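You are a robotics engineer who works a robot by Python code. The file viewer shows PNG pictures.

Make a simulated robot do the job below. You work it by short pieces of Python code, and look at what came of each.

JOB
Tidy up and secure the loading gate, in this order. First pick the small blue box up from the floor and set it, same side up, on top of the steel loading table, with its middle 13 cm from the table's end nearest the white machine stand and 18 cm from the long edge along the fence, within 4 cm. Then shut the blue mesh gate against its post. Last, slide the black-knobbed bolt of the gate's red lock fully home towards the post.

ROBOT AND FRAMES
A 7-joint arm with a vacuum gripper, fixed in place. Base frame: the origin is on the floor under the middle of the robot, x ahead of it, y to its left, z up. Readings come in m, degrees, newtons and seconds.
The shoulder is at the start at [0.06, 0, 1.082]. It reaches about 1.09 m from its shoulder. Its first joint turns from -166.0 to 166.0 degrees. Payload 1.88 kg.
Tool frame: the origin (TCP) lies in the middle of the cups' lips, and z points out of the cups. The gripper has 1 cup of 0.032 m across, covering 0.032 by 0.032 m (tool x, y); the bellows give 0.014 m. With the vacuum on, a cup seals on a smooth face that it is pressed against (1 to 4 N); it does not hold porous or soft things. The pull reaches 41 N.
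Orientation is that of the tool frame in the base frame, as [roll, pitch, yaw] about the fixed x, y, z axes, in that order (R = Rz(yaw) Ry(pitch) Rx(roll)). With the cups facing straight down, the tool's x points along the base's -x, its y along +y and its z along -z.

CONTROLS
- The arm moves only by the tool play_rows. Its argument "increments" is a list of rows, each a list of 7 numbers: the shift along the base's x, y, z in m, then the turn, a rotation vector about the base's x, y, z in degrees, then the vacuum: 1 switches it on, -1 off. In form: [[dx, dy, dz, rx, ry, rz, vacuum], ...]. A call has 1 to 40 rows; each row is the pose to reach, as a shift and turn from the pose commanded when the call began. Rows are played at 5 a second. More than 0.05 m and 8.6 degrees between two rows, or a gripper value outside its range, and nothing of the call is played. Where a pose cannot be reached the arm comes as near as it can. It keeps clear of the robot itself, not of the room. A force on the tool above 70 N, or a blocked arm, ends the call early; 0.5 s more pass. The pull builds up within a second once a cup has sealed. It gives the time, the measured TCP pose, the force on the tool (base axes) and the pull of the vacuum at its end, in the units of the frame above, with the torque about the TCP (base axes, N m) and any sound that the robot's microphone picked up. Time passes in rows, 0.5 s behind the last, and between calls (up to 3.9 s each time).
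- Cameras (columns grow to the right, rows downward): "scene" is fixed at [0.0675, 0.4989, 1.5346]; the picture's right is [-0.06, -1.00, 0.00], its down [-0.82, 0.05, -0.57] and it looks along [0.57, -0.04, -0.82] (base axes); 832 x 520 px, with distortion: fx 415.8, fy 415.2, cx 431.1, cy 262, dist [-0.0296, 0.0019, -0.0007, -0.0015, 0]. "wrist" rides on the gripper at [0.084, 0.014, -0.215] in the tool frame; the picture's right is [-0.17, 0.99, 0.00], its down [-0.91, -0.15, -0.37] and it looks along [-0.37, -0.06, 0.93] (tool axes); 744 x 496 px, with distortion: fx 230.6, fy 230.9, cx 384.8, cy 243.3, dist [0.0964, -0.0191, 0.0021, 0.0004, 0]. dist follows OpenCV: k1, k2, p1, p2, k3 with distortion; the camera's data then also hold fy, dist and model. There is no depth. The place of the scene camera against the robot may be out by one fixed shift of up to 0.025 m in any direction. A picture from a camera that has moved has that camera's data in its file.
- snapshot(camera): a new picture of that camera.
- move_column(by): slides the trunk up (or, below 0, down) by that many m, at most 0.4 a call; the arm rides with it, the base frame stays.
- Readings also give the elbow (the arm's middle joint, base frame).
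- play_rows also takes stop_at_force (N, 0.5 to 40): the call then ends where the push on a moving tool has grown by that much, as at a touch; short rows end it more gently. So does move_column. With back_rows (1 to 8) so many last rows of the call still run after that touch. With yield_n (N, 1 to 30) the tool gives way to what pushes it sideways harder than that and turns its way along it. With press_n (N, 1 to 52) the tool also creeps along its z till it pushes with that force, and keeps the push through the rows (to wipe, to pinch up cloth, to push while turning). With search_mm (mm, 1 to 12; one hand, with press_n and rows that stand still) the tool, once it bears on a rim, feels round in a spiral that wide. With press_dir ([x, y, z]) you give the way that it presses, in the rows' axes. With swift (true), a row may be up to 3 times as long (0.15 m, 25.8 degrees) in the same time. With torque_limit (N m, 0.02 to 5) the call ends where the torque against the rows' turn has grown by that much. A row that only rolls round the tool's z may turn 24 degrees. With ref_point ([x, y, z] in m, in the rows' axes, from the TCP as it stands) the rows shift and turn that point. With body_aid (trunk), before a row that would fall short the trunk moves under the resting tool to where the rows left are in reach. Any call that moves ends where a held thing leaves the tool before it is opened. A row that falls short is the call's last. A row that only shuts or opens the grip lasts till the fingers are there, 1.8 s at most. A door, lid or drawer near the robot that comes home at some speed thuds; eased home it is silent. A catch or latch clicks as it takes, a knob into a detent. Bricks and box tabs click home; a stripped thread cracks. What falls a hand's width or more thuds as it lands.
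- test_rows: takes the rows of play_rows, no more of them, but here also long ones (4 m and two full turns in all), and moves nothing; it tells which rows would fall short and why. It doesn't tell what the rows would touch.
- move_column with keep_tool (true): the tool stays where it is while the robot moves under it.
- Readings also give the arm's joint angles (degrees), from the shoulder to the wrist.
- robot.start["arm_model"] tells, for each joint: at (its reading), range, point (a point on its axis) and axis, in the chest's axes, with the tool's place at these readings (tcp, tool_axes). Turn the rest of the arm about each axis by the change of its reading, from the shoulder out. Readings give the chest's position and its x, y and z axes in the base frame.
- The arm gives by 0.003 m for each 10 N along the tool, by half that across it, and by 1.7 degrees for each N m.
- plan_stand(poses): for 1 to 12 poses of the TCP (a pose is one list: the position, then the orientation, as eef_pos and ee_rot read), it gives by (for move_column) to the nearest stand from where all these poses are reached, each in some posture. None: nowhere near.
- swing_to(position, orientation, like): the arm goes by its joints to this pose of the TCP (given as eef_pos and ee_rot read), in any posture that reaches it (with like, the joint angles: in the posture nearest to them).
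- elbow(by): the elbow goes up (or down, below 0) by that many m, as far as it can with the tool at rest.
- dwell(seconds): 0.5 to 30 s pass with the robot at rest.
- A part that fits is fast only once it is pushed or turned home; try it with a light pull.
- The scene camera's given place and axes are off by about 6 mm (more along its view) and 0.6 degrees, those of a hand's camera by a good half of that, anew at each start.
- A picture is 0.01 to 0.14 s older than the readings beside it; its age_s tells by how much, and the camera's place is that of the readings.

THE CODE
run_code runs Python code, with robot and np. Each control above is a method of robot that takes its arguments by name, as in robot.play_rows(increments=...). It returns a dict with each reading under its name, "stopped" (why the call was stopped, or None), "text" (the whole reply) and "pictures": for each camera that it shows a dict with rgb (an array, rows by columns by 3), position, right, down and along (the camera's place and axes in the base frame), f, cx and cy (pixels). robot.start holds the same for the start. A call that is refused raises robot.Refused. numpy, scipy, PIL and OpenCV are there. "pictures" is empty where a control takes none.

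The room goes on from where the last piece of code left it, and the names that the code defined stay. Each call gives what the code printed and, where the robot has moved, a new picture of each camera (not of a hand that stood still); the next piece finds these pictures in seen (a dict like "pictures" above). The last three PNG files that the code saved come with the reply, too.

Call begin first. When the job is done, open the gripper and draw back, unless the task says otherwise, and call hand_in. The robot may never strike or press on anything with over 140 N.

Request:
begin()

```text
The code runs in /workdir/runs/start0.
clock: 0.0
eef_pos: [0.241, 0.3084, 1.264]
ee_rot: [-180.0, 0.0, -180.0]
contact_force: [0.2, 1.0, -0.8]
moment: [-0.04, 0.01, 0.02]
pull: 0.0
joint angles: [-59.4, -3.0, -10.2, 95.8, -41.1, 120.3, 18.3]
elbow: [0.052, -0.0152, 1.4801]
trunk travel left (down, up): [-0.525, 0.065]
chest position: [0.0002, 0.0012, 1.0816]
chest axes: [[1.0, 0.0002, 0.0002], [-0.0002, 1.0, -0.0007], [-0.0002, 0.0007, 1.0]]
at 0 s; pictures: scene, wrist
```

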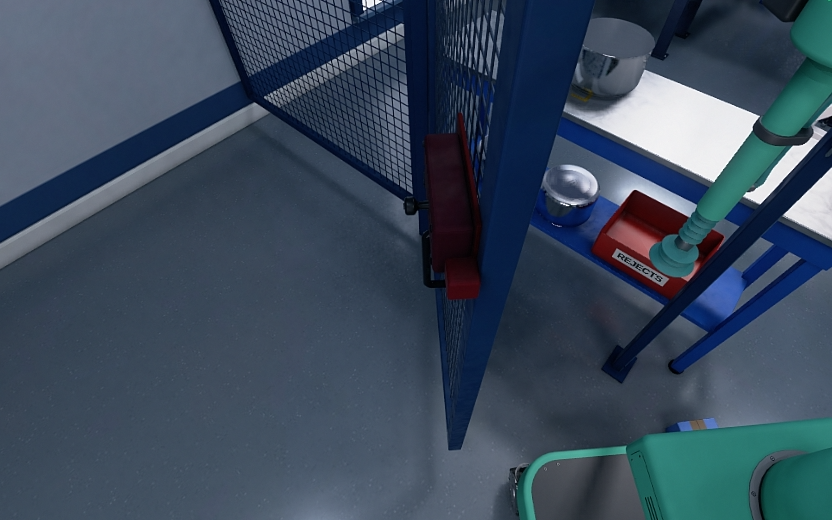

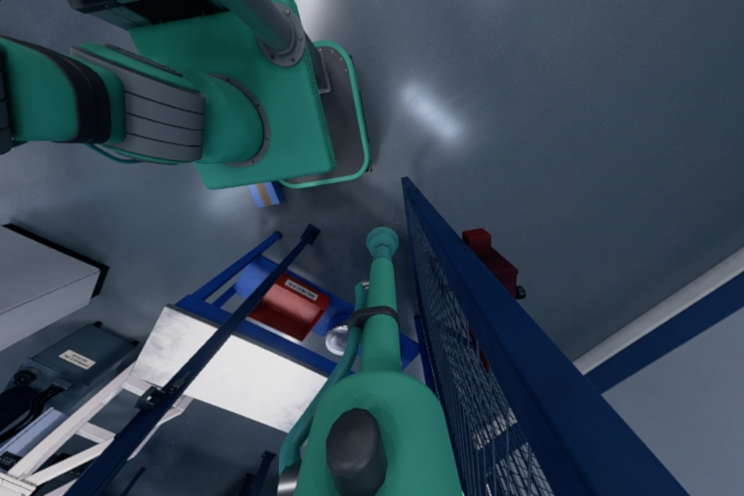

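```python
import pprint
s=robot.start
for k,v in s.items():
    if k!='pictures': print(k, v)
for c,p in s['pictures'].items():
    print(c,{k:v for k,v in p.items() if k!='rgb'})
from PIL import Image
for c,p in s['pictures'].items():
    im=Image.fromarray(p['rgb']); im.resize((im.width*2,im.height*2),Image.LANCZOS).save(f'{c}_big.png')
```

```text
stopped None
text clock: 0.0
eef_pos: [0.241, 0.3084, 1.264]
ee_rot: [-180.0, 0.0, -180.0]
contact_force: [0.2, 1.0, -0.8]
moment: [-0.04, 0.01, 0.02]
pull: 0.0
joint angles: [-59.4, -3.0, -10.2, 95.8, -41.1, 120.3, 18.3]
elbow: [0.052, -0.0152, 1.4801]
trunk travel left (down, up): [-0.525, 0.065]
chest position: [0.0002, 0.0012, 1.0816]
chest axes: [[1.0, 0.0002, 0.0002], [-0.0002, 1.0, -0.0007], [-0.0002, 0.0007, 1.0]]
clock 0.0
eef_pos [0.241, 0.3084, 1.264]
ee_rot [-180.0, 0.0, -180.0]
contact_force [0.2, 1.0, -0.8]
moment [-0.04, 0.01, 0.02]
pull 0.0
joint angles [-59.4, -3.0, -10.2, 95.8, -41.1, 120.3, 18.3]
elbow [0.052, -0.0152, 1.4801]
trunk travel left (down, up) [-0.525, 0.065]
chest position [0.0002, 0.0012, 1.0816]
chest axes [[1.0, 0.0002, 0.0002], [-0.0002, 1.0, -0.0007], [-0.0002, 0.0007, 1.0]]
arm_model {'at': [-59.41, -2.99, -10.24, 95.83, -41.09, 120.35, 18.31], 'range': [[-164.0, 164.0], [-84.0, 118.0], [-26.0, 95.0], [2.0, 147.0], [-164.0, 164.0], [-164.0, 164.0], [-172.0, 172.0]], 'point': [[0.0602, -0.0007, -0.1724], [0.0602, -0.0008, 0.0006], [0.055, -0.0098, 0.1986], [0.0515, -0.0159, 0.4006], [0.1107, 0.0841, 0.4556], [0.2419, 0.3061, 0.4893], [0.2419, 0.3062, 0.4193]], 'axis': [[-0.0002, 0.0007, -1.0], [-0.8608, 0.5089, 0.0005], [-0.8608, 0.5089, 0.0005], [-0.8608, 0.5089, 0.0005], [0.5047, 0.8536, 0.1295], [-0.2722, 0.8226, -0.4992], [-0.0002, 0.0011, -1.0]], 'slides': [False, False, False, False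, False, False, False], 'tcp': [0.2419, 0.3065, 0.1833], 'tool_axes': [[-1.0, 0.0, 0.0002], [0.0, 1.0, 0.0011], [-0.0002, 0.0011, -1.0]]}
scene {'position': array([0.0675, 0.4989, 1.5346]), 'right': array([-0.0631, -0.998 ,  0.    ]), 'down': array([-0.8223,  0.052 , -0.5666]), 'along': array([ 0.5655, -0.0357, -0.824 ]), 'f': 415.8, 'cx': 431.1, 'cy': 262.0, 'fy': 415.2, 'dist': array([-0.0296,  0.0019, -0.0007, -0.0015,  0.    ]), 'model': 'radial', 'age_s': 0.028}
wrist {'position': array([0.1576, 0.3205, 1.4768]), 'right': array([0.1669, 0.986 , 0.0013]), 'down': array([ 0.9141, -0.1552,  0.3748]), 'along': array([ 0.3698, -0.0613, -0.9271]), 'f': 230.6, 'cx': 384.8, 'cy': 243.3, 'fy': 230.9, 'dist': array([ 0.0964, -0.0191,  0.0021,  0.0004,  0.    ]), 'model': 'radial', 'age_s': 0.034}
at 0 s; pictures: scene_big.png, wrist_big.png
```

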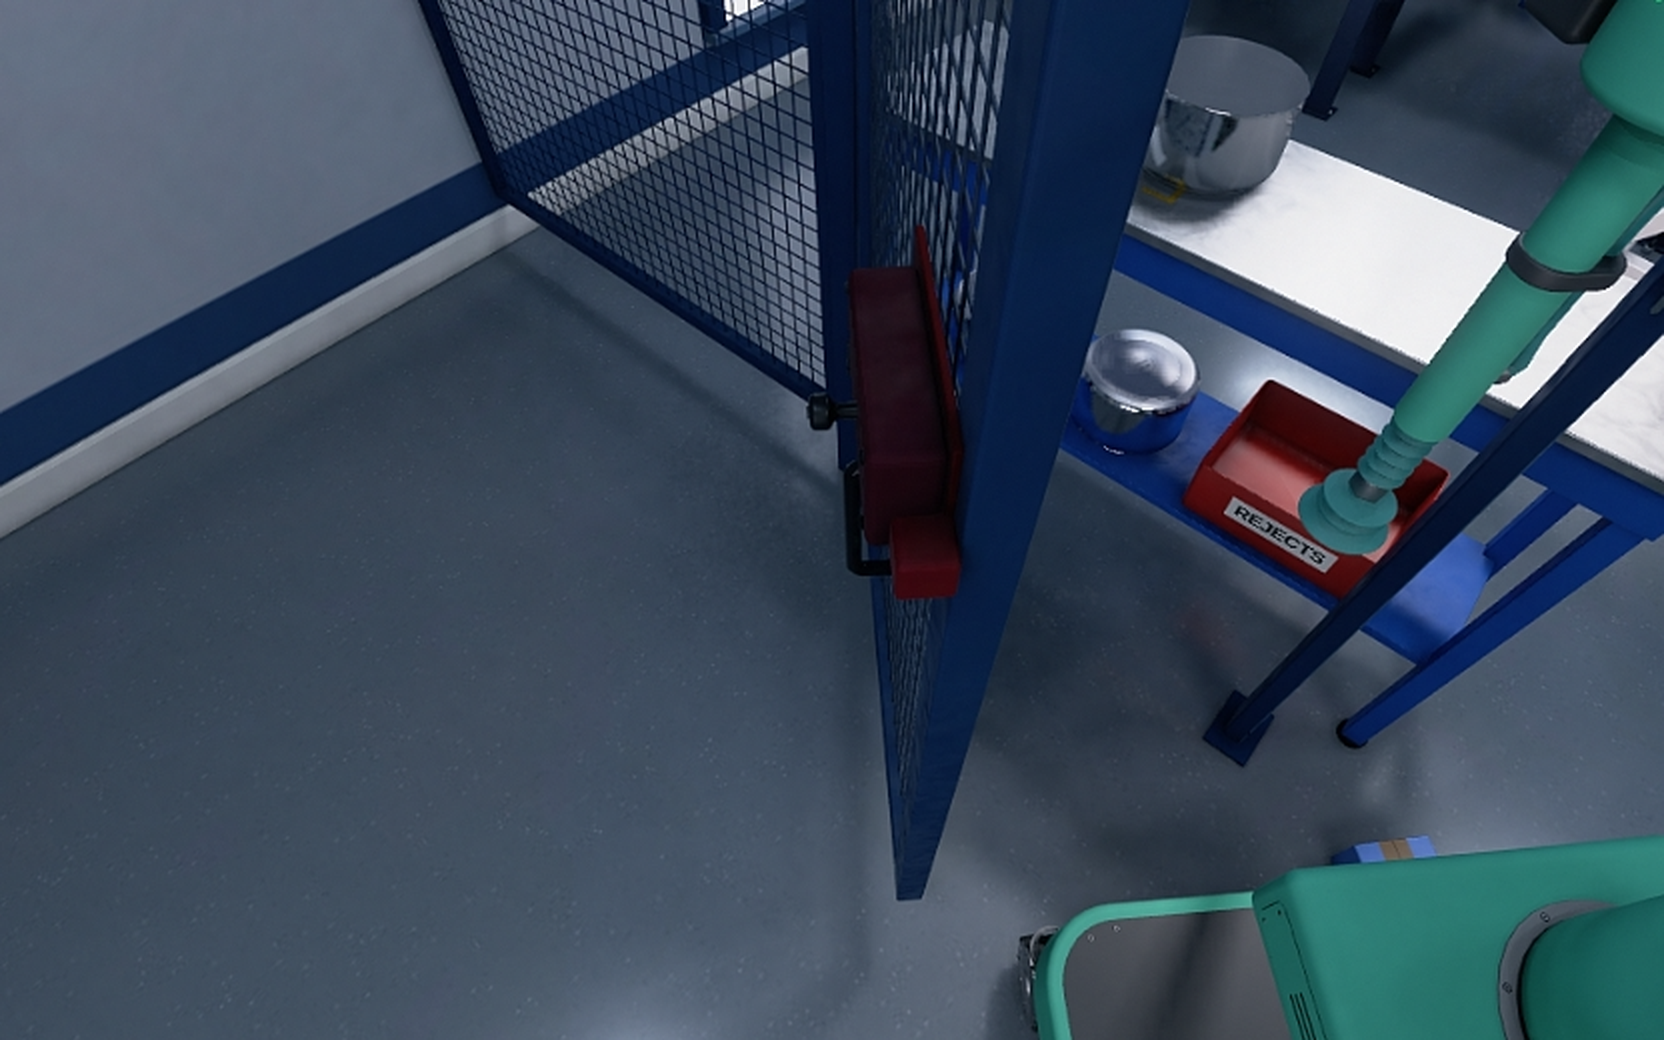

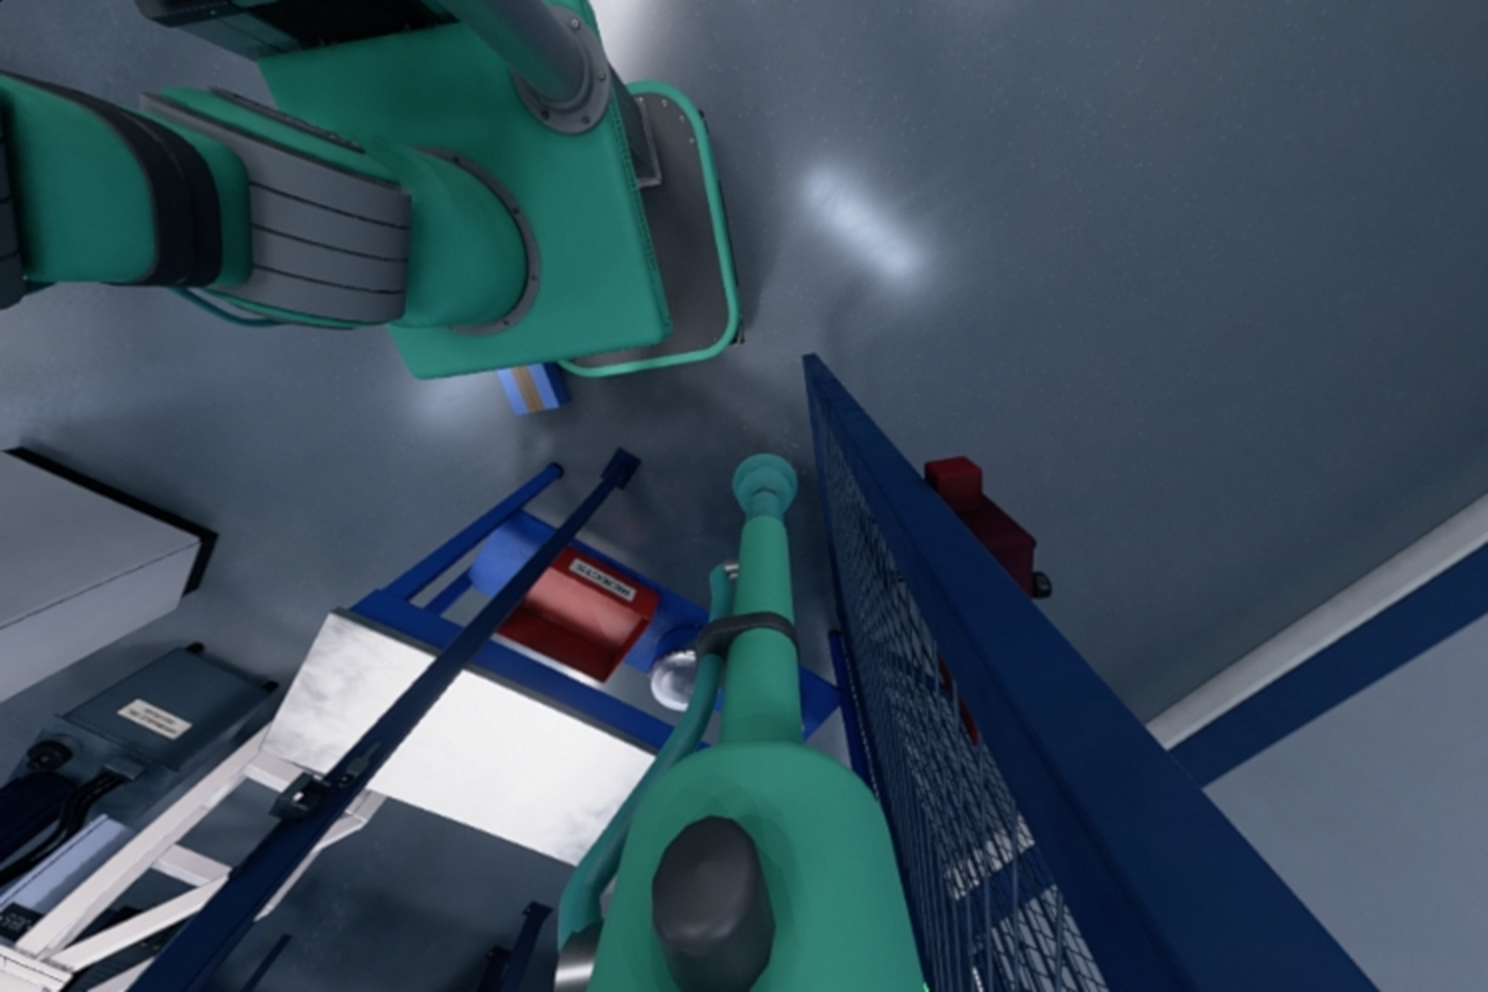

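```python
import cv2
from scipy.spatial.transform import Rotation as Rot
np.set_printoptions(precision=4,suppress=True,linewidth=150)
def K(p): return np.array([[p['f'],0,p['cx']],[0,p.get('fy',p['f']),p['cy']],[0,0,1.]])
def ray(p,u,v):
    xy=cv2.undistortPointsIter(np.array([[[u,v]]],float),K(p),np.array(p['dist'],float),None,None,(cv2.TERM_CRITERIA_COUNT|cv2.TERM_CRITERIA_EPS,100,1e-9))[0,0]
    d=xy[0]*np.array(p['right'])+xy[1]*np.array(p['down'])+np.array(p['along'])
    return np.array(p['position'],float),d/np.linalg.norm(d)
def onz(p,u,v,z=0):
    o,d=ray(p,u,v); return o+d*(z-o[2])/d[2]
def proj(p,P):
    P=np.atleast_2d(np.array(P,float))-np.array(p['position'])
    R=np.array([p['right'],p['down'],p['along']])
    c=P@R.T
    uv,_=cv2.projectPoints(c,np.zeros(3),np.zeros(3),K(p),np.array(p['dist'],float))
    return uv[:,0]
def tri(*obs):
    A=np.zeros((3,3));b=np.zeros(3);rs=[]
    for p,u,v in obs:
        o,d=ray(p,u,v);M=np.eye(3)-np.outer(d,d);A+=M;b+=M@o;rs.append((o,M))
    X=np.linalg.solve(A,b)
    return X,[round(float(np.linalg.norm(M@(X-o))),4) for o,M in rs]
def crop(p,box,sc,name,gain=1.0,grid=0):
    from PIL import ImageDraw
    im=Image.fromarray(p['rgb']).crop(box)
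    im=im.resize((int(im.width*sc),int(im.height*sc)),Image.BICUBIC)
    if gain!=1:
        a=np.array(im)/255.; im=Image.fromarray((a**(1/gain)*255).astype(np.uint8))
    if grid:
        d=ImageDraw.Draw(im)
        for x in range((box[0]//grid+1)*grid,box[2],grid):
            d.line([((x-box[0]+.5)*sc,0),((x-box[0]+.5)*sc,8)],fill='yellow'); d.text(((x-box[0]+.5)*sc+2,8),str(x),fill='yellow')
        for y in range((box[1]//grid+1)*grid,box[3],grid):
            d.line([(0,(y-box[1]+.5)*sc),(8,(y-box[1]+.5)*sc)],fill='yellow'); d.text((10,(y-box[1]+.5)*sc-4),str(y),fill='yellow')
    im.save(name)
S0=s['pictures']['scene'];W0=s['pictures']['wrist']
print('post foot',onz(S0,619,364),onz(W0,310.5,234))
print('table leg',onz(S0,676,367),onz(W0,278,235))
print('gate bottom',tri((S0,455,449),(W0,405,177)))
print('lock small',tri((S0,448,298),(W0,482,228)))
print('knob',tri((S0,410,206),(W0,521,292)))
print('box',onz(W0,257,207,0.08),onz(W0,279,203,0.08),onz(S0,714,419,0.08),onz(S0,678,422,0.08))
print('box',tri((W0,257,207),(S0,714,419)),tri((W0,279,203),(S0,678,422)))
for z in (0.7,0.8,0.9):
  print('table',z,onz(W0,165,307,z),onz(W0,133,374,z),onz(W0,288,432,z),onz(W0,328,377,z),onz(S0,565,112,z),onz(S0,831,241,z),onz(S0,645,70,z))
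print('fence',onz(S0,250,100),onz(S0,420,230))
print('base',onz(S0,520,470,0.2),onz(W0,365,170,0.2))
```

```text
post foot [ 0.5966 -0.2624  0.    ] [ 0.5961 -0.259   0.    ]
table leg [ 0.5685 -0.4814 -0.    ] [ 0.5676 -0.4706  0.    ]
gate bottom (array([0.3158, 0.4088, 0.1292]), [0.0031, 0.0031])
lock small (array([0.3094, 0.4627, 1.1011]), [0.002, 0.002])
knob (array([0.4108, 0.5022, 1.1517]), [0.0036, 0.0036])
box [ 0.355  -0.4867  0.08  ] [ 0.3518 -0.3528  0.08  ] [ 0.3517 -0.4911  0.08  ] [ 0.3519 -0.3617  0.08  ]
box (array([ 0.3506, -0.4788,  0.096 ]), [0.0025, 0.0025]) (array([ 0.3413, -0.3236,  0.1428]), [0.002, 0.002])
table 0.7 [ 0.5826 -0.5946  0.7   ] [ 0.87   -0.8704  0.7   ] [ 1.3764 -0.3705  0.7   ] [ 1.0671 -0.0936  0.7   ] [ 1.2078 -0.0127  0.7   ] [ 0.6399 -0.5824  0.7   ] [ 1.4405 -0.3715  0.7   ]
table 0.8 [ 0.5279 -0.4768  0.8   ] [ 0.7783 -0.7171  0.8   ] [ 1.2195 -0.2815  0.8   ] [ 0.9501 -0.0403  0.8   ] [1.0711 0.0486 0.8   ] [ 0.5713 -0.4528  0.8   ] [ 1.276  -0.2672  0.8   ]
table 0.9 [ 0.4732 -0.359   0.9   ] [ 0.6866 -0.5638  0.9   ] [ 1.0626 -0.1926  0.9   ] [0.833 0.013 0.9  ] [0.9345 0.1099 0.9   ] [ 0.5027 -0.3233  0.9   ] [ 1.1115 -0.1629  0.9   ]
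fence [2.4066 1.4729 0.    ] [1.3075 0.4732 0.    ]
base [0.2303 0.2281 0.2   ] [0.2403 0.2028 0.2   ]
at 0 s; pictures: none, as the robot has not moved
```

```python
AM=s['arm_model']
last=dict(s)
def RT(r=None):
    r=r or last
    return Rot.from_euler('xyz',r['ee_rot'],degrees=True)
def P(r=None): return np.array((r or last)['eef_pos'])
def fk(q,chest=(0.0002,0.0012,1.0816)):
    # returns joint points, tcp, tool rot (base frame)
    R=np.eye(3);t=np.zeros(3);pts=[]
    for i in range(7):
        p=np.array(AM['point'][i]);a=np.array(AM['axis'][i]);a=a/np.linalg.norm(a)
        pts.append(R@p+t)
        Ri=Rot.from_rotvec(a*np.radians(q[i]-AM['at'][i])).as_matrix()
        t=t+R@(p-Ri@p);R=R@Ri
    pts.append(R@np.array(AM['tcp'])+t)
    return np.array(pts)+np.array(chest), R@np.array(AM['tool_axes']).T
def rep(r):
    global last
    last=r
    print('t',r['clock'],'pos',r['eef_pos'],'rot',r['ee_rot'],'F',r['contact_force'],'M',r['moment'],'pull',r['pull'],'q',r['joint angles'],'elbow',r['elbow'],'chestz',r['chest position'][2],'stopped',r['stopped'])
    known=('clock','eef_pos','ee_rot','contact_force','moment','pull','joint angles','elbow','trunk travel','chest position','chest axes')
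    for l in r['text'].split('\n'):
        if not l.startswith(known): print('   >',l)
    return r
def down(yaw): # tool facing down; yaw=0 is the start
    return Rot.from_euler('z',yaw,degrees=True)*Rot.from_euler('xyz',[180,0,180],degrees=True)
VAC=-1
def mkrows(pos,rot=None,step=0.03,astep=5,vac=None,p0=None,r0=None):
    vac=VAC if vac is None else vac
    p0=P() if p0 is None else p0; r0=RT() if r0 is None else r0
    d=np.array(pos,float)-p0
    rv=np.zeros(3) if rot is None else (rot*r0.inv()).as_rotvec(degrees=True)
    n=int(max(1,np.ceil(np.linalg.norm(d)/step),np.ceil(np.linalg.norm(rv)/astep)))
    return [[*map(float,d*(i/n)),*map(float,rv*(i/n)),vac] for i in range(1,n+1)]
def go(pos,rot=None,step=0.03,astep=5,vac=None,**kw):
    rows=mkrows(pos,rot,step,astep,vac)
    assert len(rows)<=40,len(rows)
    return rep(robot.play_rows(increments=rows,**kw))
def test(pos,rot=None,step=0.03,astep=5):
    r=robot.test_rows(increments=mkrows(pos,rot,step,astep)); print(r['text']); return r
print(fk(s['joint angles']))
test([0.36,0.10,1.264],down(-20))
r=go([0.36,0.10,1.264],down(-20))
W1=r['pictures'].get('wrist');print(r['pictures'].keys())
```

```text
(array([[ 0.0604,  0.0005,  0.9092],
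       [ 0.0604,  0.0004,  1.0822],
       [ 0.0552, -0.0086,  1.2802],
       [ 0.0517, -0.0146,  1.4822],
       [ 0.111 ,  0.0854,  1.5372],
       [ 0.2422,  0.3073,  1.5709],
       [ 0.2423,  0.3074,  1.5009],
       [ 0.2425,  0.3078,  1.2649]]), array([[-1.    , -0.0004,  0.0007],
       [-0.0004,  1.    ,  0.0012],
       [-0.0007,  0.0012, -1.    ]]))
every row is in reach
t 2.1 pos [0.3611, 0.0988, 1.2631] rot [179.9, -0.4, 160.0] F [0.5, -0.5, 0.4] M [0.0, -0.03, -0.01] pull 0.1 q [-17.6, -9.2, -9.0, 100.5, -41.2, 121.1, -3.9] elbow [0.0076, -0.0199, 1.4801] chestz 1.0816 stopped None
   > joints allow a turn about the tool's z of: [170.0, -160.0]
dict_keys([])
at 2 s; pictures: scene, wrist
```

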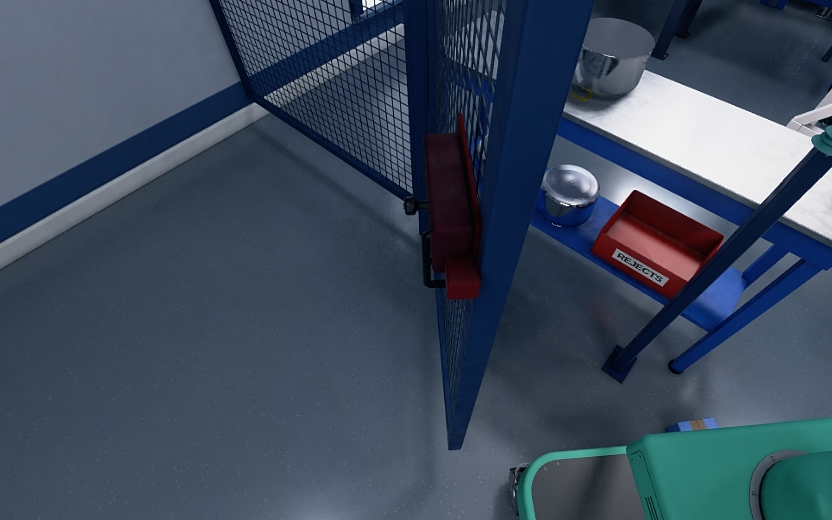

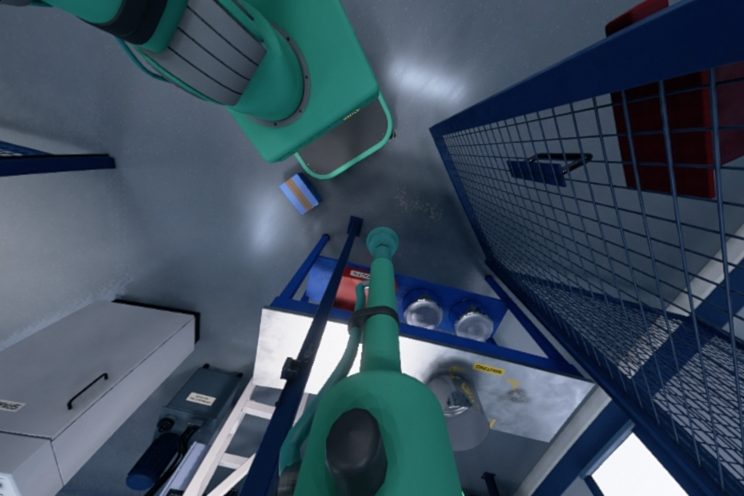

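```python
W1=seen['wrist'];S1=seen['scene']
print('other post',onz(W1,113,162))
crop(W1,(230,140,620,496),3.5,'a.png',1.3,20)
test([0.33,-0.2,1.264],down(-50))
r=go([0.33,-0.2,1.264],down(-50))
```

```text
other post [-0.3776 -1.2257 -0.    ]
every row is in reach
t 4.8 pos [0.3299, -0.201, 1.2636] rot [180.0, 0.3, 130.1] F [0.9, -0.5, 0.2] M [-0.03, 0.02, -0.04] pull 0.0 q [36.6, -7.6, -7.3, 97.2, -41.1, 120.3, -27.8] elbow [0.0299, 0.0228, 1.4806] chestz 1.081 stopped None
   > joints allow a turn about the tool's z of: [200.0, -140.0]
at 5 s; pictures: scene, wrist, a.png
```

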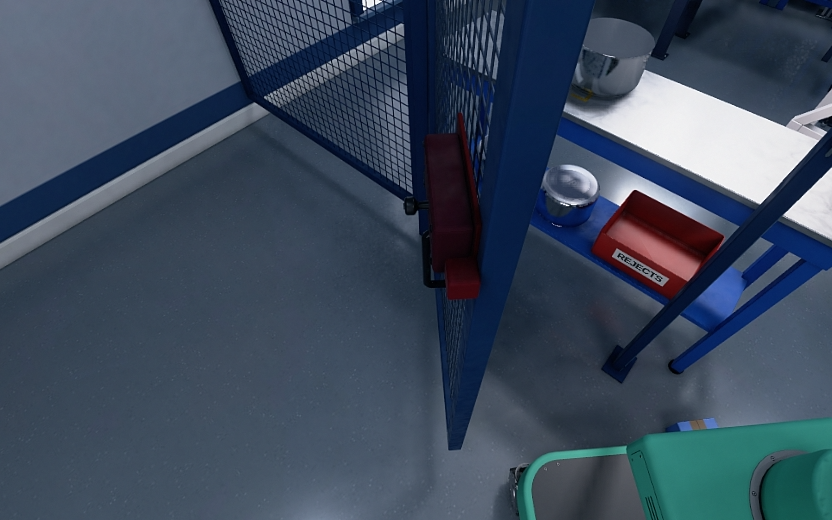

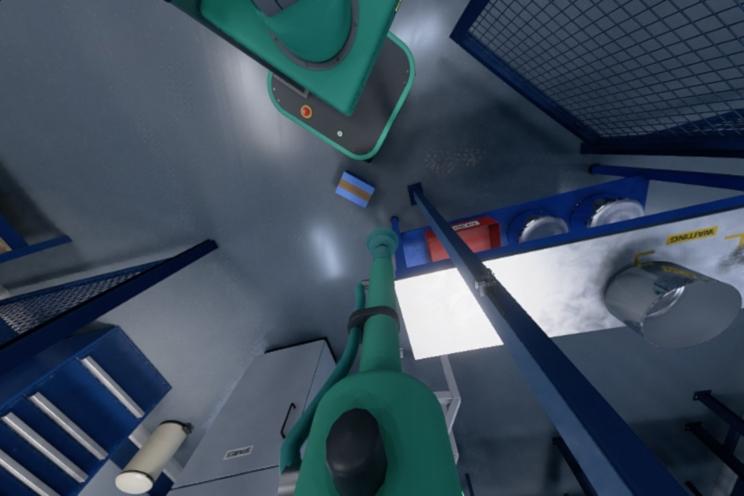

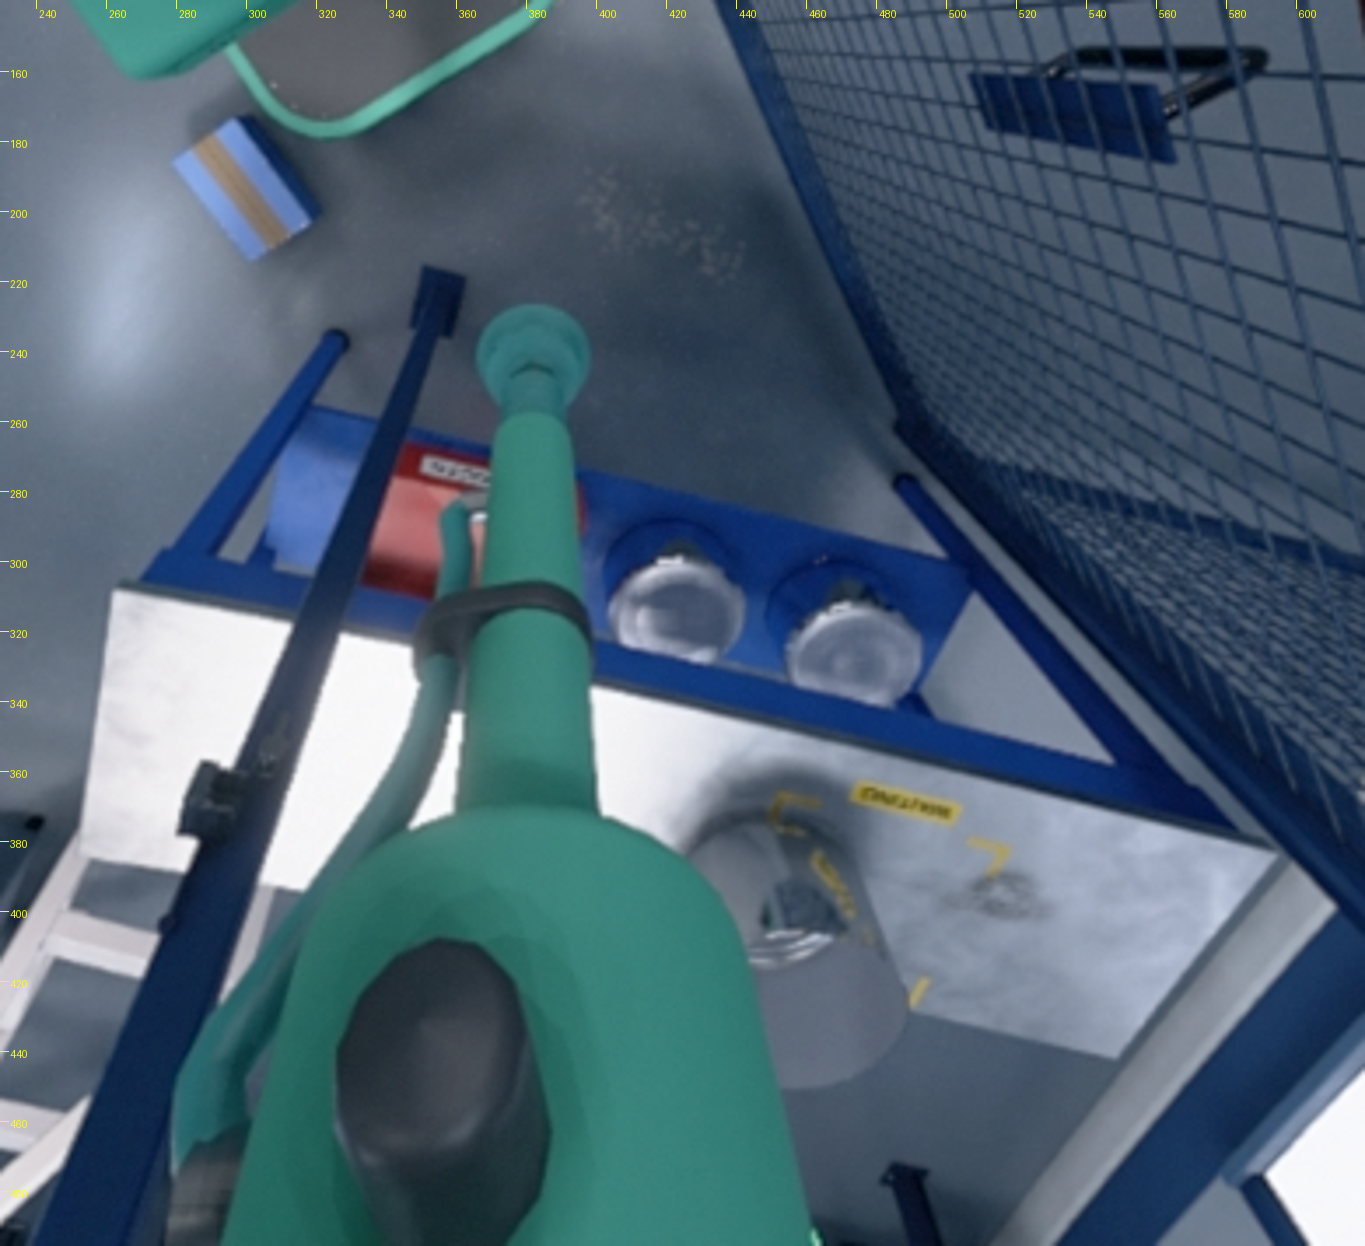

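```python
W2=seen['wrist']
crop(W2,(320,160,540,380),5,'a.png',1.2,10)
crop(W1,(240,160,400,410),5,'b.png',1.2,10)
crop(W0,(110,170,340,440),4.5,'c.png',1.2,10)
```

```text
at 5 s; pictures: a.png, b.png, c.png
```

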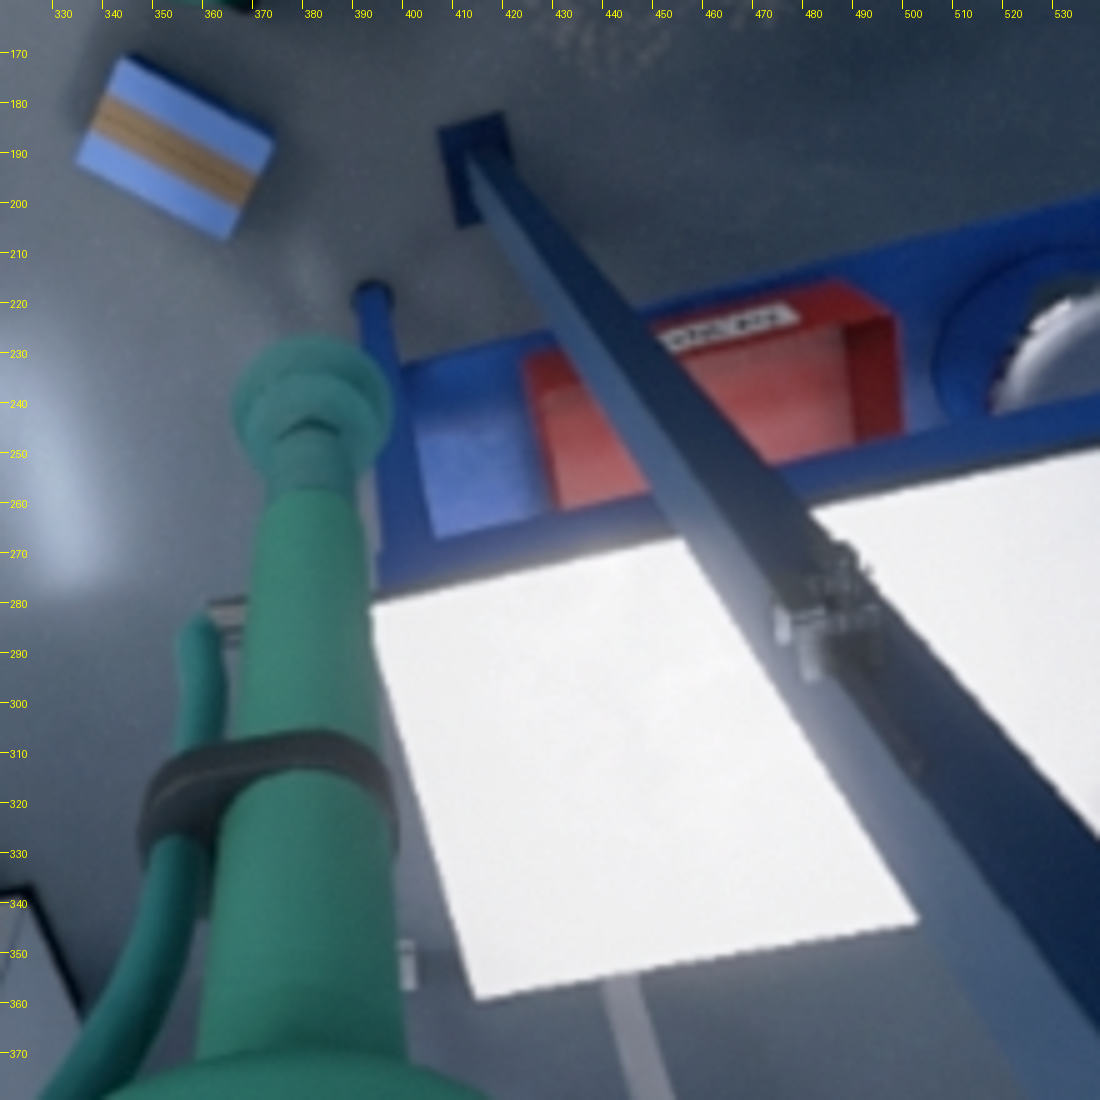

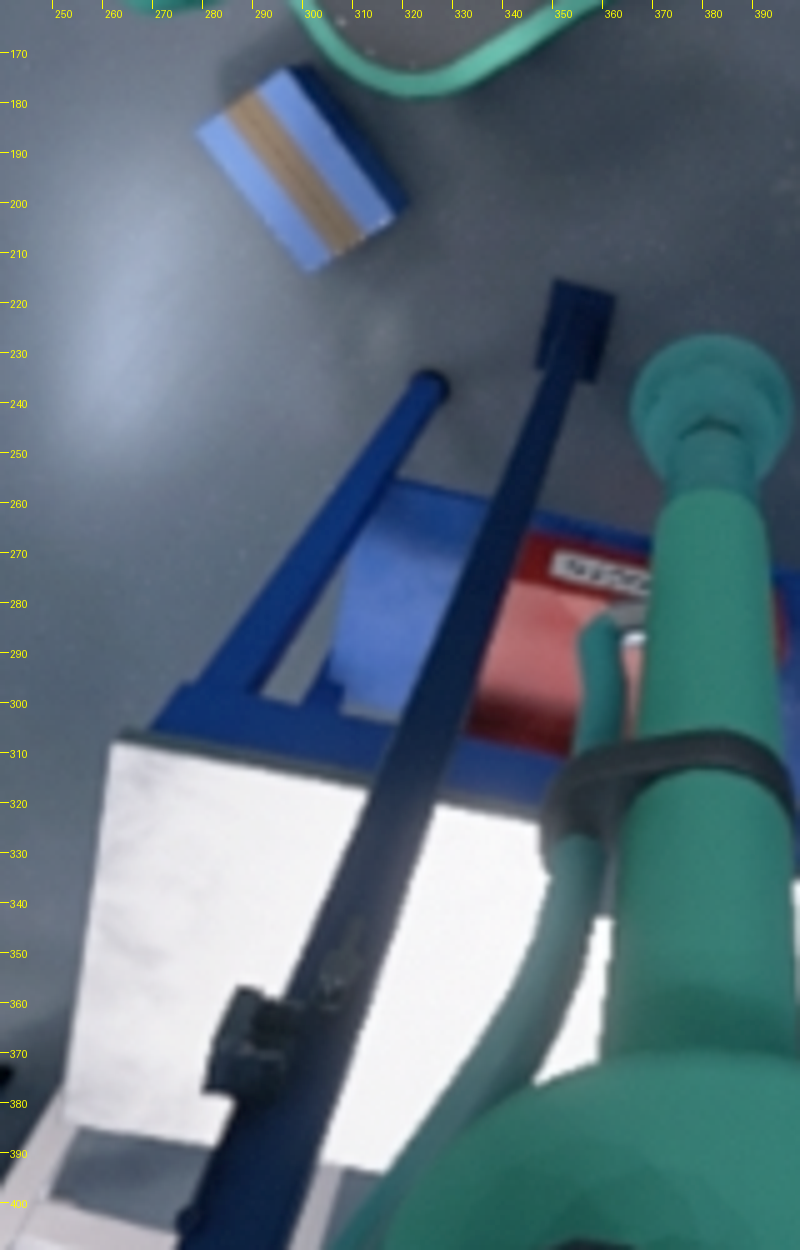

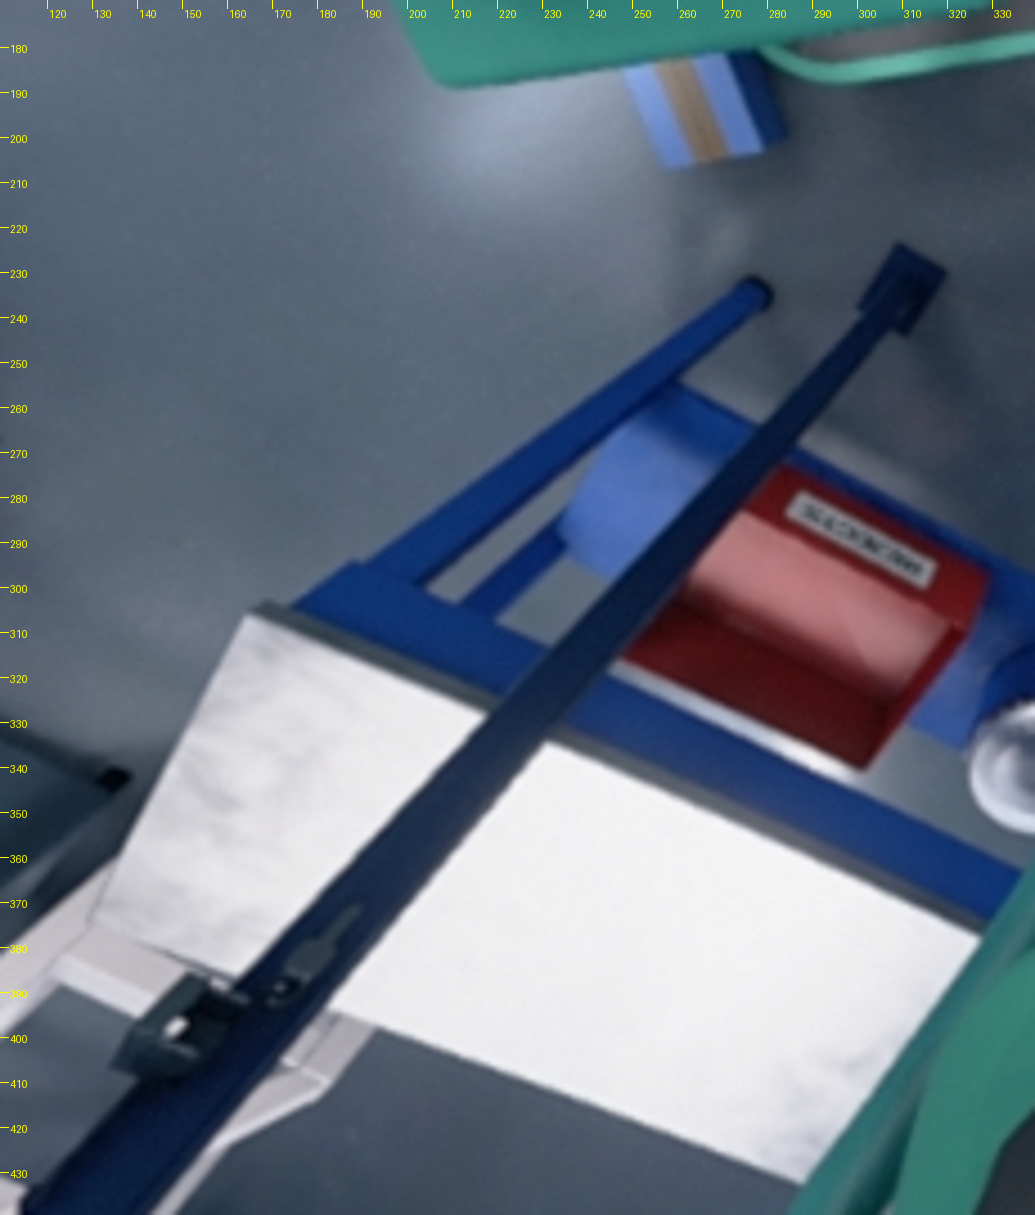

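```python
TA=tri((W0,163.7,306),(W1,261.6,308),(W2,393.5,280.5));print('table near',TA)
TB=tri((W0,130,374.5),(W1,252.3,383.5),(W2,414.3,359.3));print('table far',TB)
zt=TA[0][2]
print(onz(W1,594.5,383,zt),onz(W1,549,442,zt),onz(W2,539,249.5,zt),onz(W2,503,343.3,zt))
b1=tri((W0,257,207),(W1,301.5,214),(W2,364.7,207.5));b2=tri((W0,279,203),(W1,318.5,202),(W2,374.5,188.5))
b3=tri((W1,278.7,185.7),(W2,334.5,191.5));b4=tri((W1,296.5,172.7),(W2,344,170.7))
print(b1,b2,b3,b4,sep='\n')
print('keeper',tri((W0,148.5,397.5),(W1,286,368),(W2,484,290)))
print('post foot',[onz(W2,*x,0.005) for x in [(407,185),(420,182),(411,205)]])
print('gate corner',tri((W0,402,177),(W1,430,128),(W2,450,37)))
print('hinge bottom',tri((W1,486,262),(W2,581,148)))
print('base corner',tri((W1,322,178),(W2,362,159)))
```

```text
table near (array([ 0.5165, -0.4628,  0.8153]), [0.0016, 0.0021, 0.002])
table far (array([ 0.7761, -0.7283,  0.7997]), [0.0021, 0.0005, 0.0018])
[1.3803 0.4079 0.8153] [1.6301 0.1649 0.8153] [ 0.8382 -0.143   0.8153] [ 0.9905 -0.4814  0.8153]
(array([ 0.3522, -0.4745,  0.0995]), [0.0008, 0.0014, 0.0008])
(array([ 0.3469, -0.3461,  0.0933]), [0.003, 0.0053, 0.0026])
(array([ 0.1568, -0.4805,  0.1037]), [0.0008, 0.0008])
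(array([ 0.151 , -0.3482,  0.1061]), [0.0016, 0.0016])
keeper (array([ 0.5576, -0.2435,  1.1147]), [0.0027, 0.0054, 0.0054])
post foot [array([ 0.5168, -0.2411,  0.005 ]), array([ 0.5764, -0.1858,  0.005 ]), array([ 0.6068, -0.3335,  0.005 ])]
gate corner (array([0.3167, 0.3942, 0.1246]), [0.0006, 0.0013, 0.0016])
hinge bottom (array([1.2152, 0.3835, 0.0732]), [0.008, 0.008])
base corner (array([ 0.2263, -0.2397,  0.1198]), [0.0147, 0.0147])
at 5 s; pictures: none, as the robot has not moved
```

```python
def eul(R): return [float(x) for x in R.as_euler('xyz',degrees=True)]
for pos,yaw in [([0.25,-0.41,0.09],-60),([0.736,-0.497,0.93],-90),([0.70,-0.47,0.93],-90),([0.68,-0.46,0.93],-90)]:
    print(pos,robot.plan_stand(poses=[pos+eul(down(yaw))])['text'])
test([0.25,-0.41,1.10],down(-65))
r=go([0.25,-0.41,1.10],down(-65))
```

```text
[0.25, -0.41, 0.09] by: -0.3
[0.736, -0.497, 0.93] by: None
[0.7, -0.47, 0.93] by: None
[0.68, -0.46, 0.93] by: None
every row is in reach
t 8.0 pos [0.2482, -0.4078, 1.1013] rot [180.0, 0.2, 115.0] F [0.0, 0.7, 0.6] M [-0.02, 0.03, -0.03] pull 0.1 q [65.2, 2.8, 3.1, 99.8, -25.9, 88.2, -26.0] elbow [0.0896, -0.0633, 1.4741] chestz 1.081 stopped None
   > joints allow a turn about the tool's z of: [190.0, -140.0]
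at 8 s; pictures: scene, wrist
```

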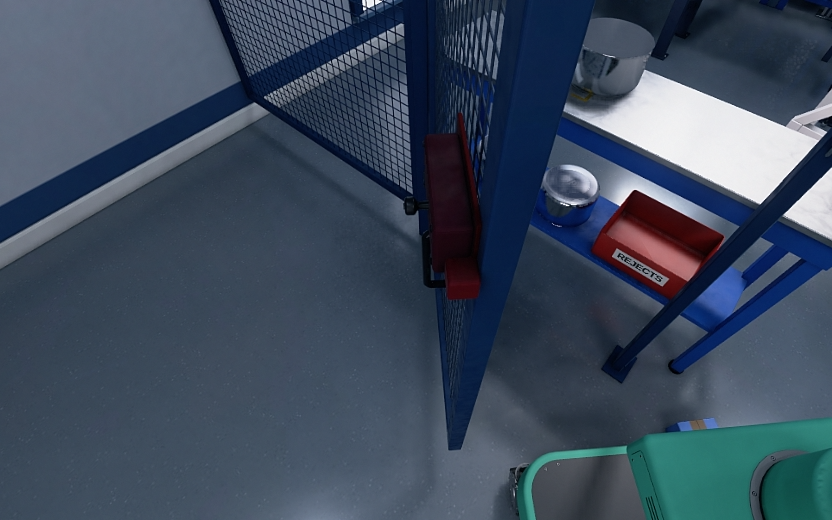

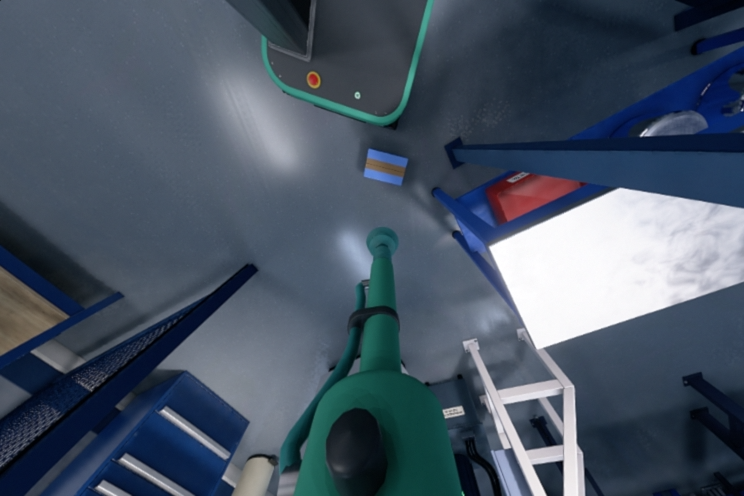

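```python
W3=seen['wrist']
crop(W3,(470,170,744,370),4.5,'a.png',1.0,10)
from scipy.optimize import least_squares,minimize
lo=np.array(AM['range'])[:,0];hi=np.array(AM['range'])[:,1]
def ik(pos,rot,q0,cz=1.0816,w=1e-4):
    Rm=rot.as_matrix();q0=np.clip(np.array(q0,float),lo+.01,hi-.01)
    def f(q):
        pts,R=fk(q,(0.0002,0.0012,cz))
        return np.r_[pts[-1]-pos,0.3*Rot.from_matrix(R@Rm.T).as_rotvec(),w*np.radians(q-q0)]
    r=least_squares(f,q0,bounds=(lo,hi));return r.x,np.linalg.norm(r.fun[:6])
for rad in (0.74,0.75,0.76,0.77,0.78,0.79):
    pos=np.array([0.06+rad*0.806,-rad*0.592,0.915])
    q,e=ik(pos,down(-100),[36,70,10,20,-40,110,0],1.1466)
    print(rad,q,e,robot.plan_stand(poses=[list(map(float,pos))+eul(down(-100))])['text'])
```

```text
0.74 [ 36.3394  51.5645  30.6554  19.1706 -28.2367  94.0059  35.4563] 1.2558613873338047e-07 by: None
0.75 [ 36.3388  56.2511  22.4863  22.5287 -28.3049  94.1691  35.3886] 1.1258106682358021e-07 by: None
0.76 [ 36.3383  61.1314  20.7762  15.5337 -30.4849  99.2368  33.2069] 1.0211117957391071e-07 by: None
0.77 [ 36.3377  67.5381  10.4545  18.5282 -31.0361 100.4736  32.6557] 6.381566553858869e-08 by: None
0.78 [ 36.3372  79.1427  -1.2655  12.9722 -34.7009 108.2674  28.9884] 1.644839574884765e-07 by: None
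0.79 [ 36.3367  84.5881 -11.2505  17.1761 -34.3787 107.6108  29.3109] 0.005906712532385297 by: None
at 8 s; pictures: scene, wrist, a.png
```

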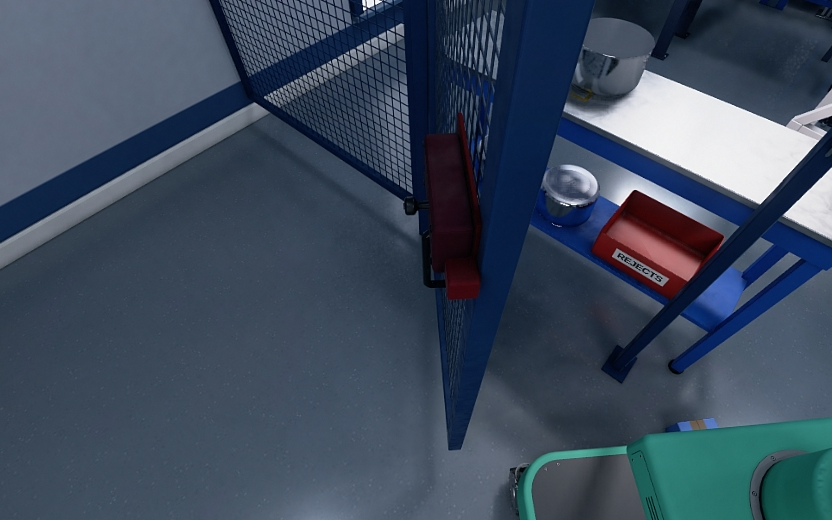

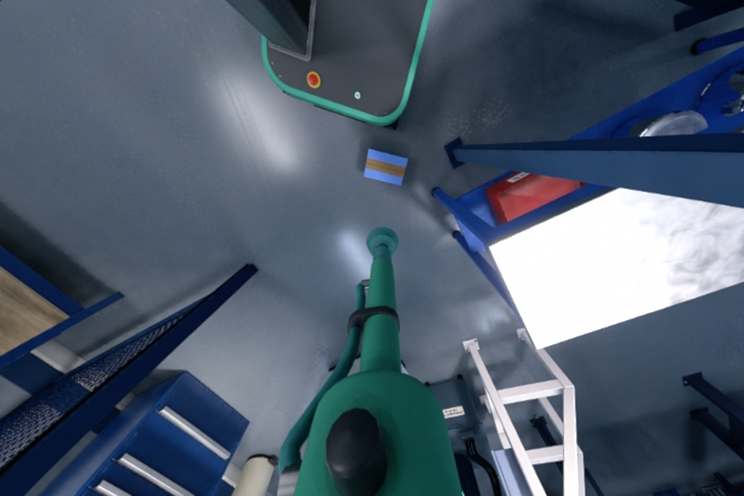

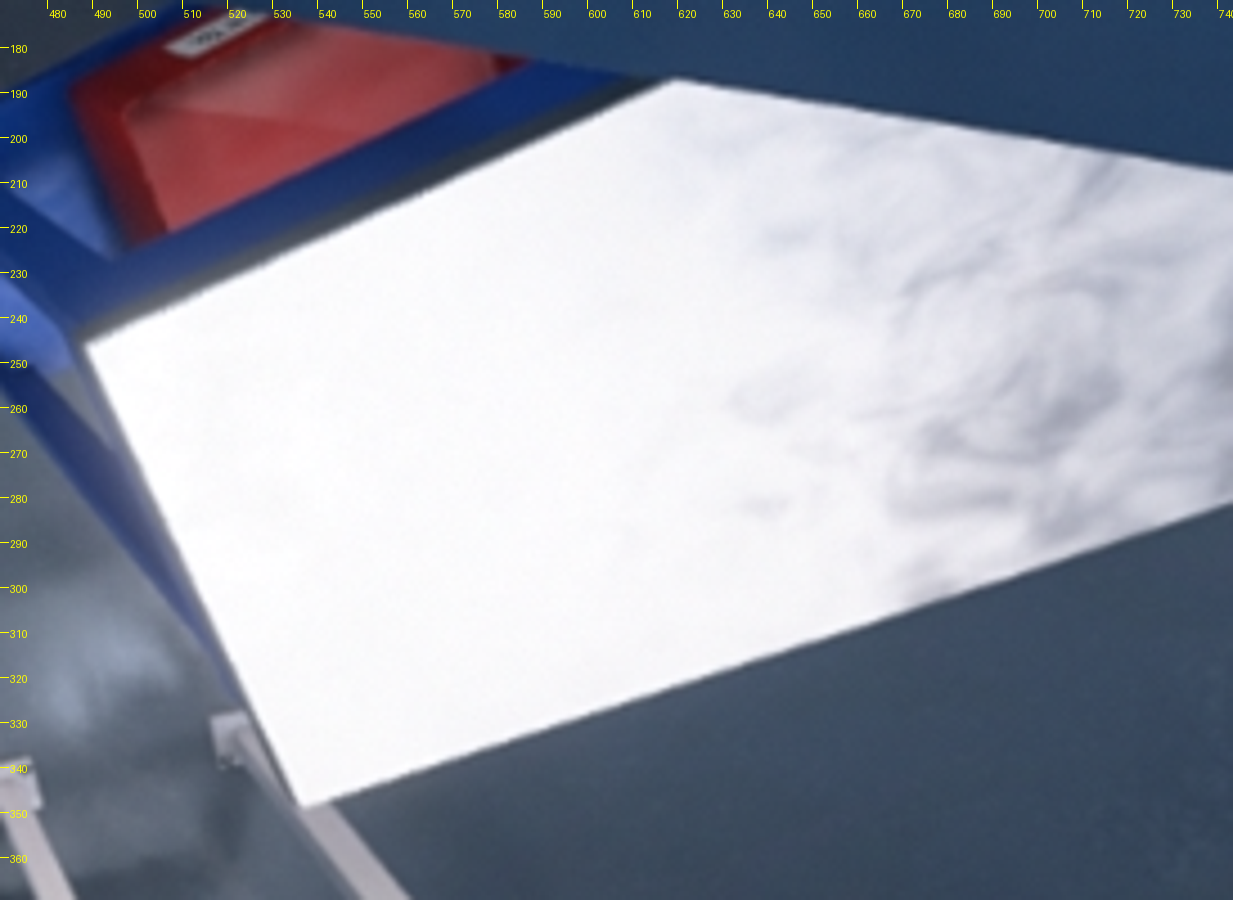

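```python
TA=tri((W0,163.7,306),(W1,261.6,308),(W2,393.5,280.5),(W3,488,246));print('table near',TA)
TB=tri((W0,130,374.5),(W1,252.3,383.5),(W2,414.3,359.3),(W3,536.3,349.3));print('table far',TB)
zt=0.81
print(onz(W3,488,246,zt),onz(W3,536.3,349.3,zt),onz(W3,619,187,zt),onz(W3,743,281,zt))
for rad in (0.66,0.70,0.72,0.74,0.76,0.775):
    pos=np.array([0.06+rad*0.806,-rad*0.592,0.915])
    print(rad,robot.plan_stand(poses=[list(map(float,pos))+eul(down(-100))])['text'],robot.plan_stand(poses=[list(map(float,pos))+eul(down(-40))])['text'])
    test(pos,down(-100))
```

```text
table near (array([ 0.5186, -0.4686,  0.8087]), [0.0001, 0.0022, 0.0037, 0.0019])
table far (array([ 0.7741, -0.725 ,  0.8022]), [0.0021, 0.0005, 0.0021, 0.0007])
[ 0.5164 -0.4695  0.81  ] [ 0.7655 -0.7181  0.81  ] [ 0.7049 -0.2824  0.81  ] [ 1.0842 -0.3986  0.81  ]
0.66 by: 0.0 by: 0.0
every row is in reach
0.7 by: 0.0 by: 0.0
every row is in reach
0.72 by: 0.0 by: 0.0
every row is in reach
0.74 by: None by: None
every row is in reach
0.76 by: None by: None
every row is in reach
0.775 by: None by: None
would fall short: row 16 (row 16: the arm is stretched; short by 0.007 m and 0.0 degrees; the last pose is in reach with the trunk moved by 0.05 m; with body_aid the robot looks for a place from which the rows are in reach)
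at 8 s; pictures: scene, wrist
```

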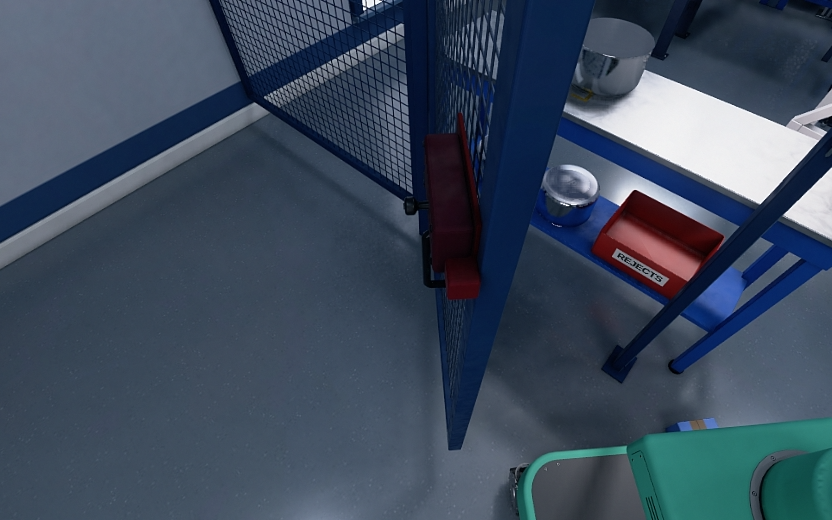

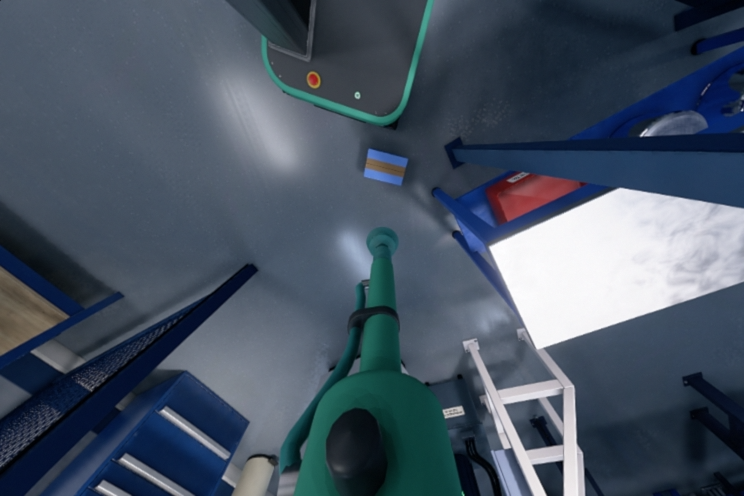

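```python
r=rep(robot.move_column(by=-0.38))
test([0.25,-0.41,0.35],down(-65))
r=go([0.25,-0.41,0.35],down(-65))
```

```text
t 14.2 pos [0.2492, -0.408, 0.7219] rot [180.0, 0.3, 115.1] F [-0.5, -0.7, -0.2] M [0.02, 0.01, 0.02] pull 0.0 q [65.1, 2.6, 3.5, 99.6, -25.8, 88.0, -25.9] elbow [0.0888, -0.0605, 1.0944] chestz 0.7043 stopped None
every row is in reach
t 17.2 pos [0.2496, -0.4111, 0.3469] rot [-179.9, -0.2, 115.0] F [-0.4, -0.3, 0.6] M [0.01, -0.05, 0.0] pull 0.1 q [65.2, 23.5, 28.2, 103.9, -7.4, 28.5, -7.3] elbow [0.1696, -0.233, 0.9871] chestz 0.7121 stopped None
   > joints allow a turn about the tool's z of: [180.0, -160.0]
at 17 s; pictures: scene, wrist
```

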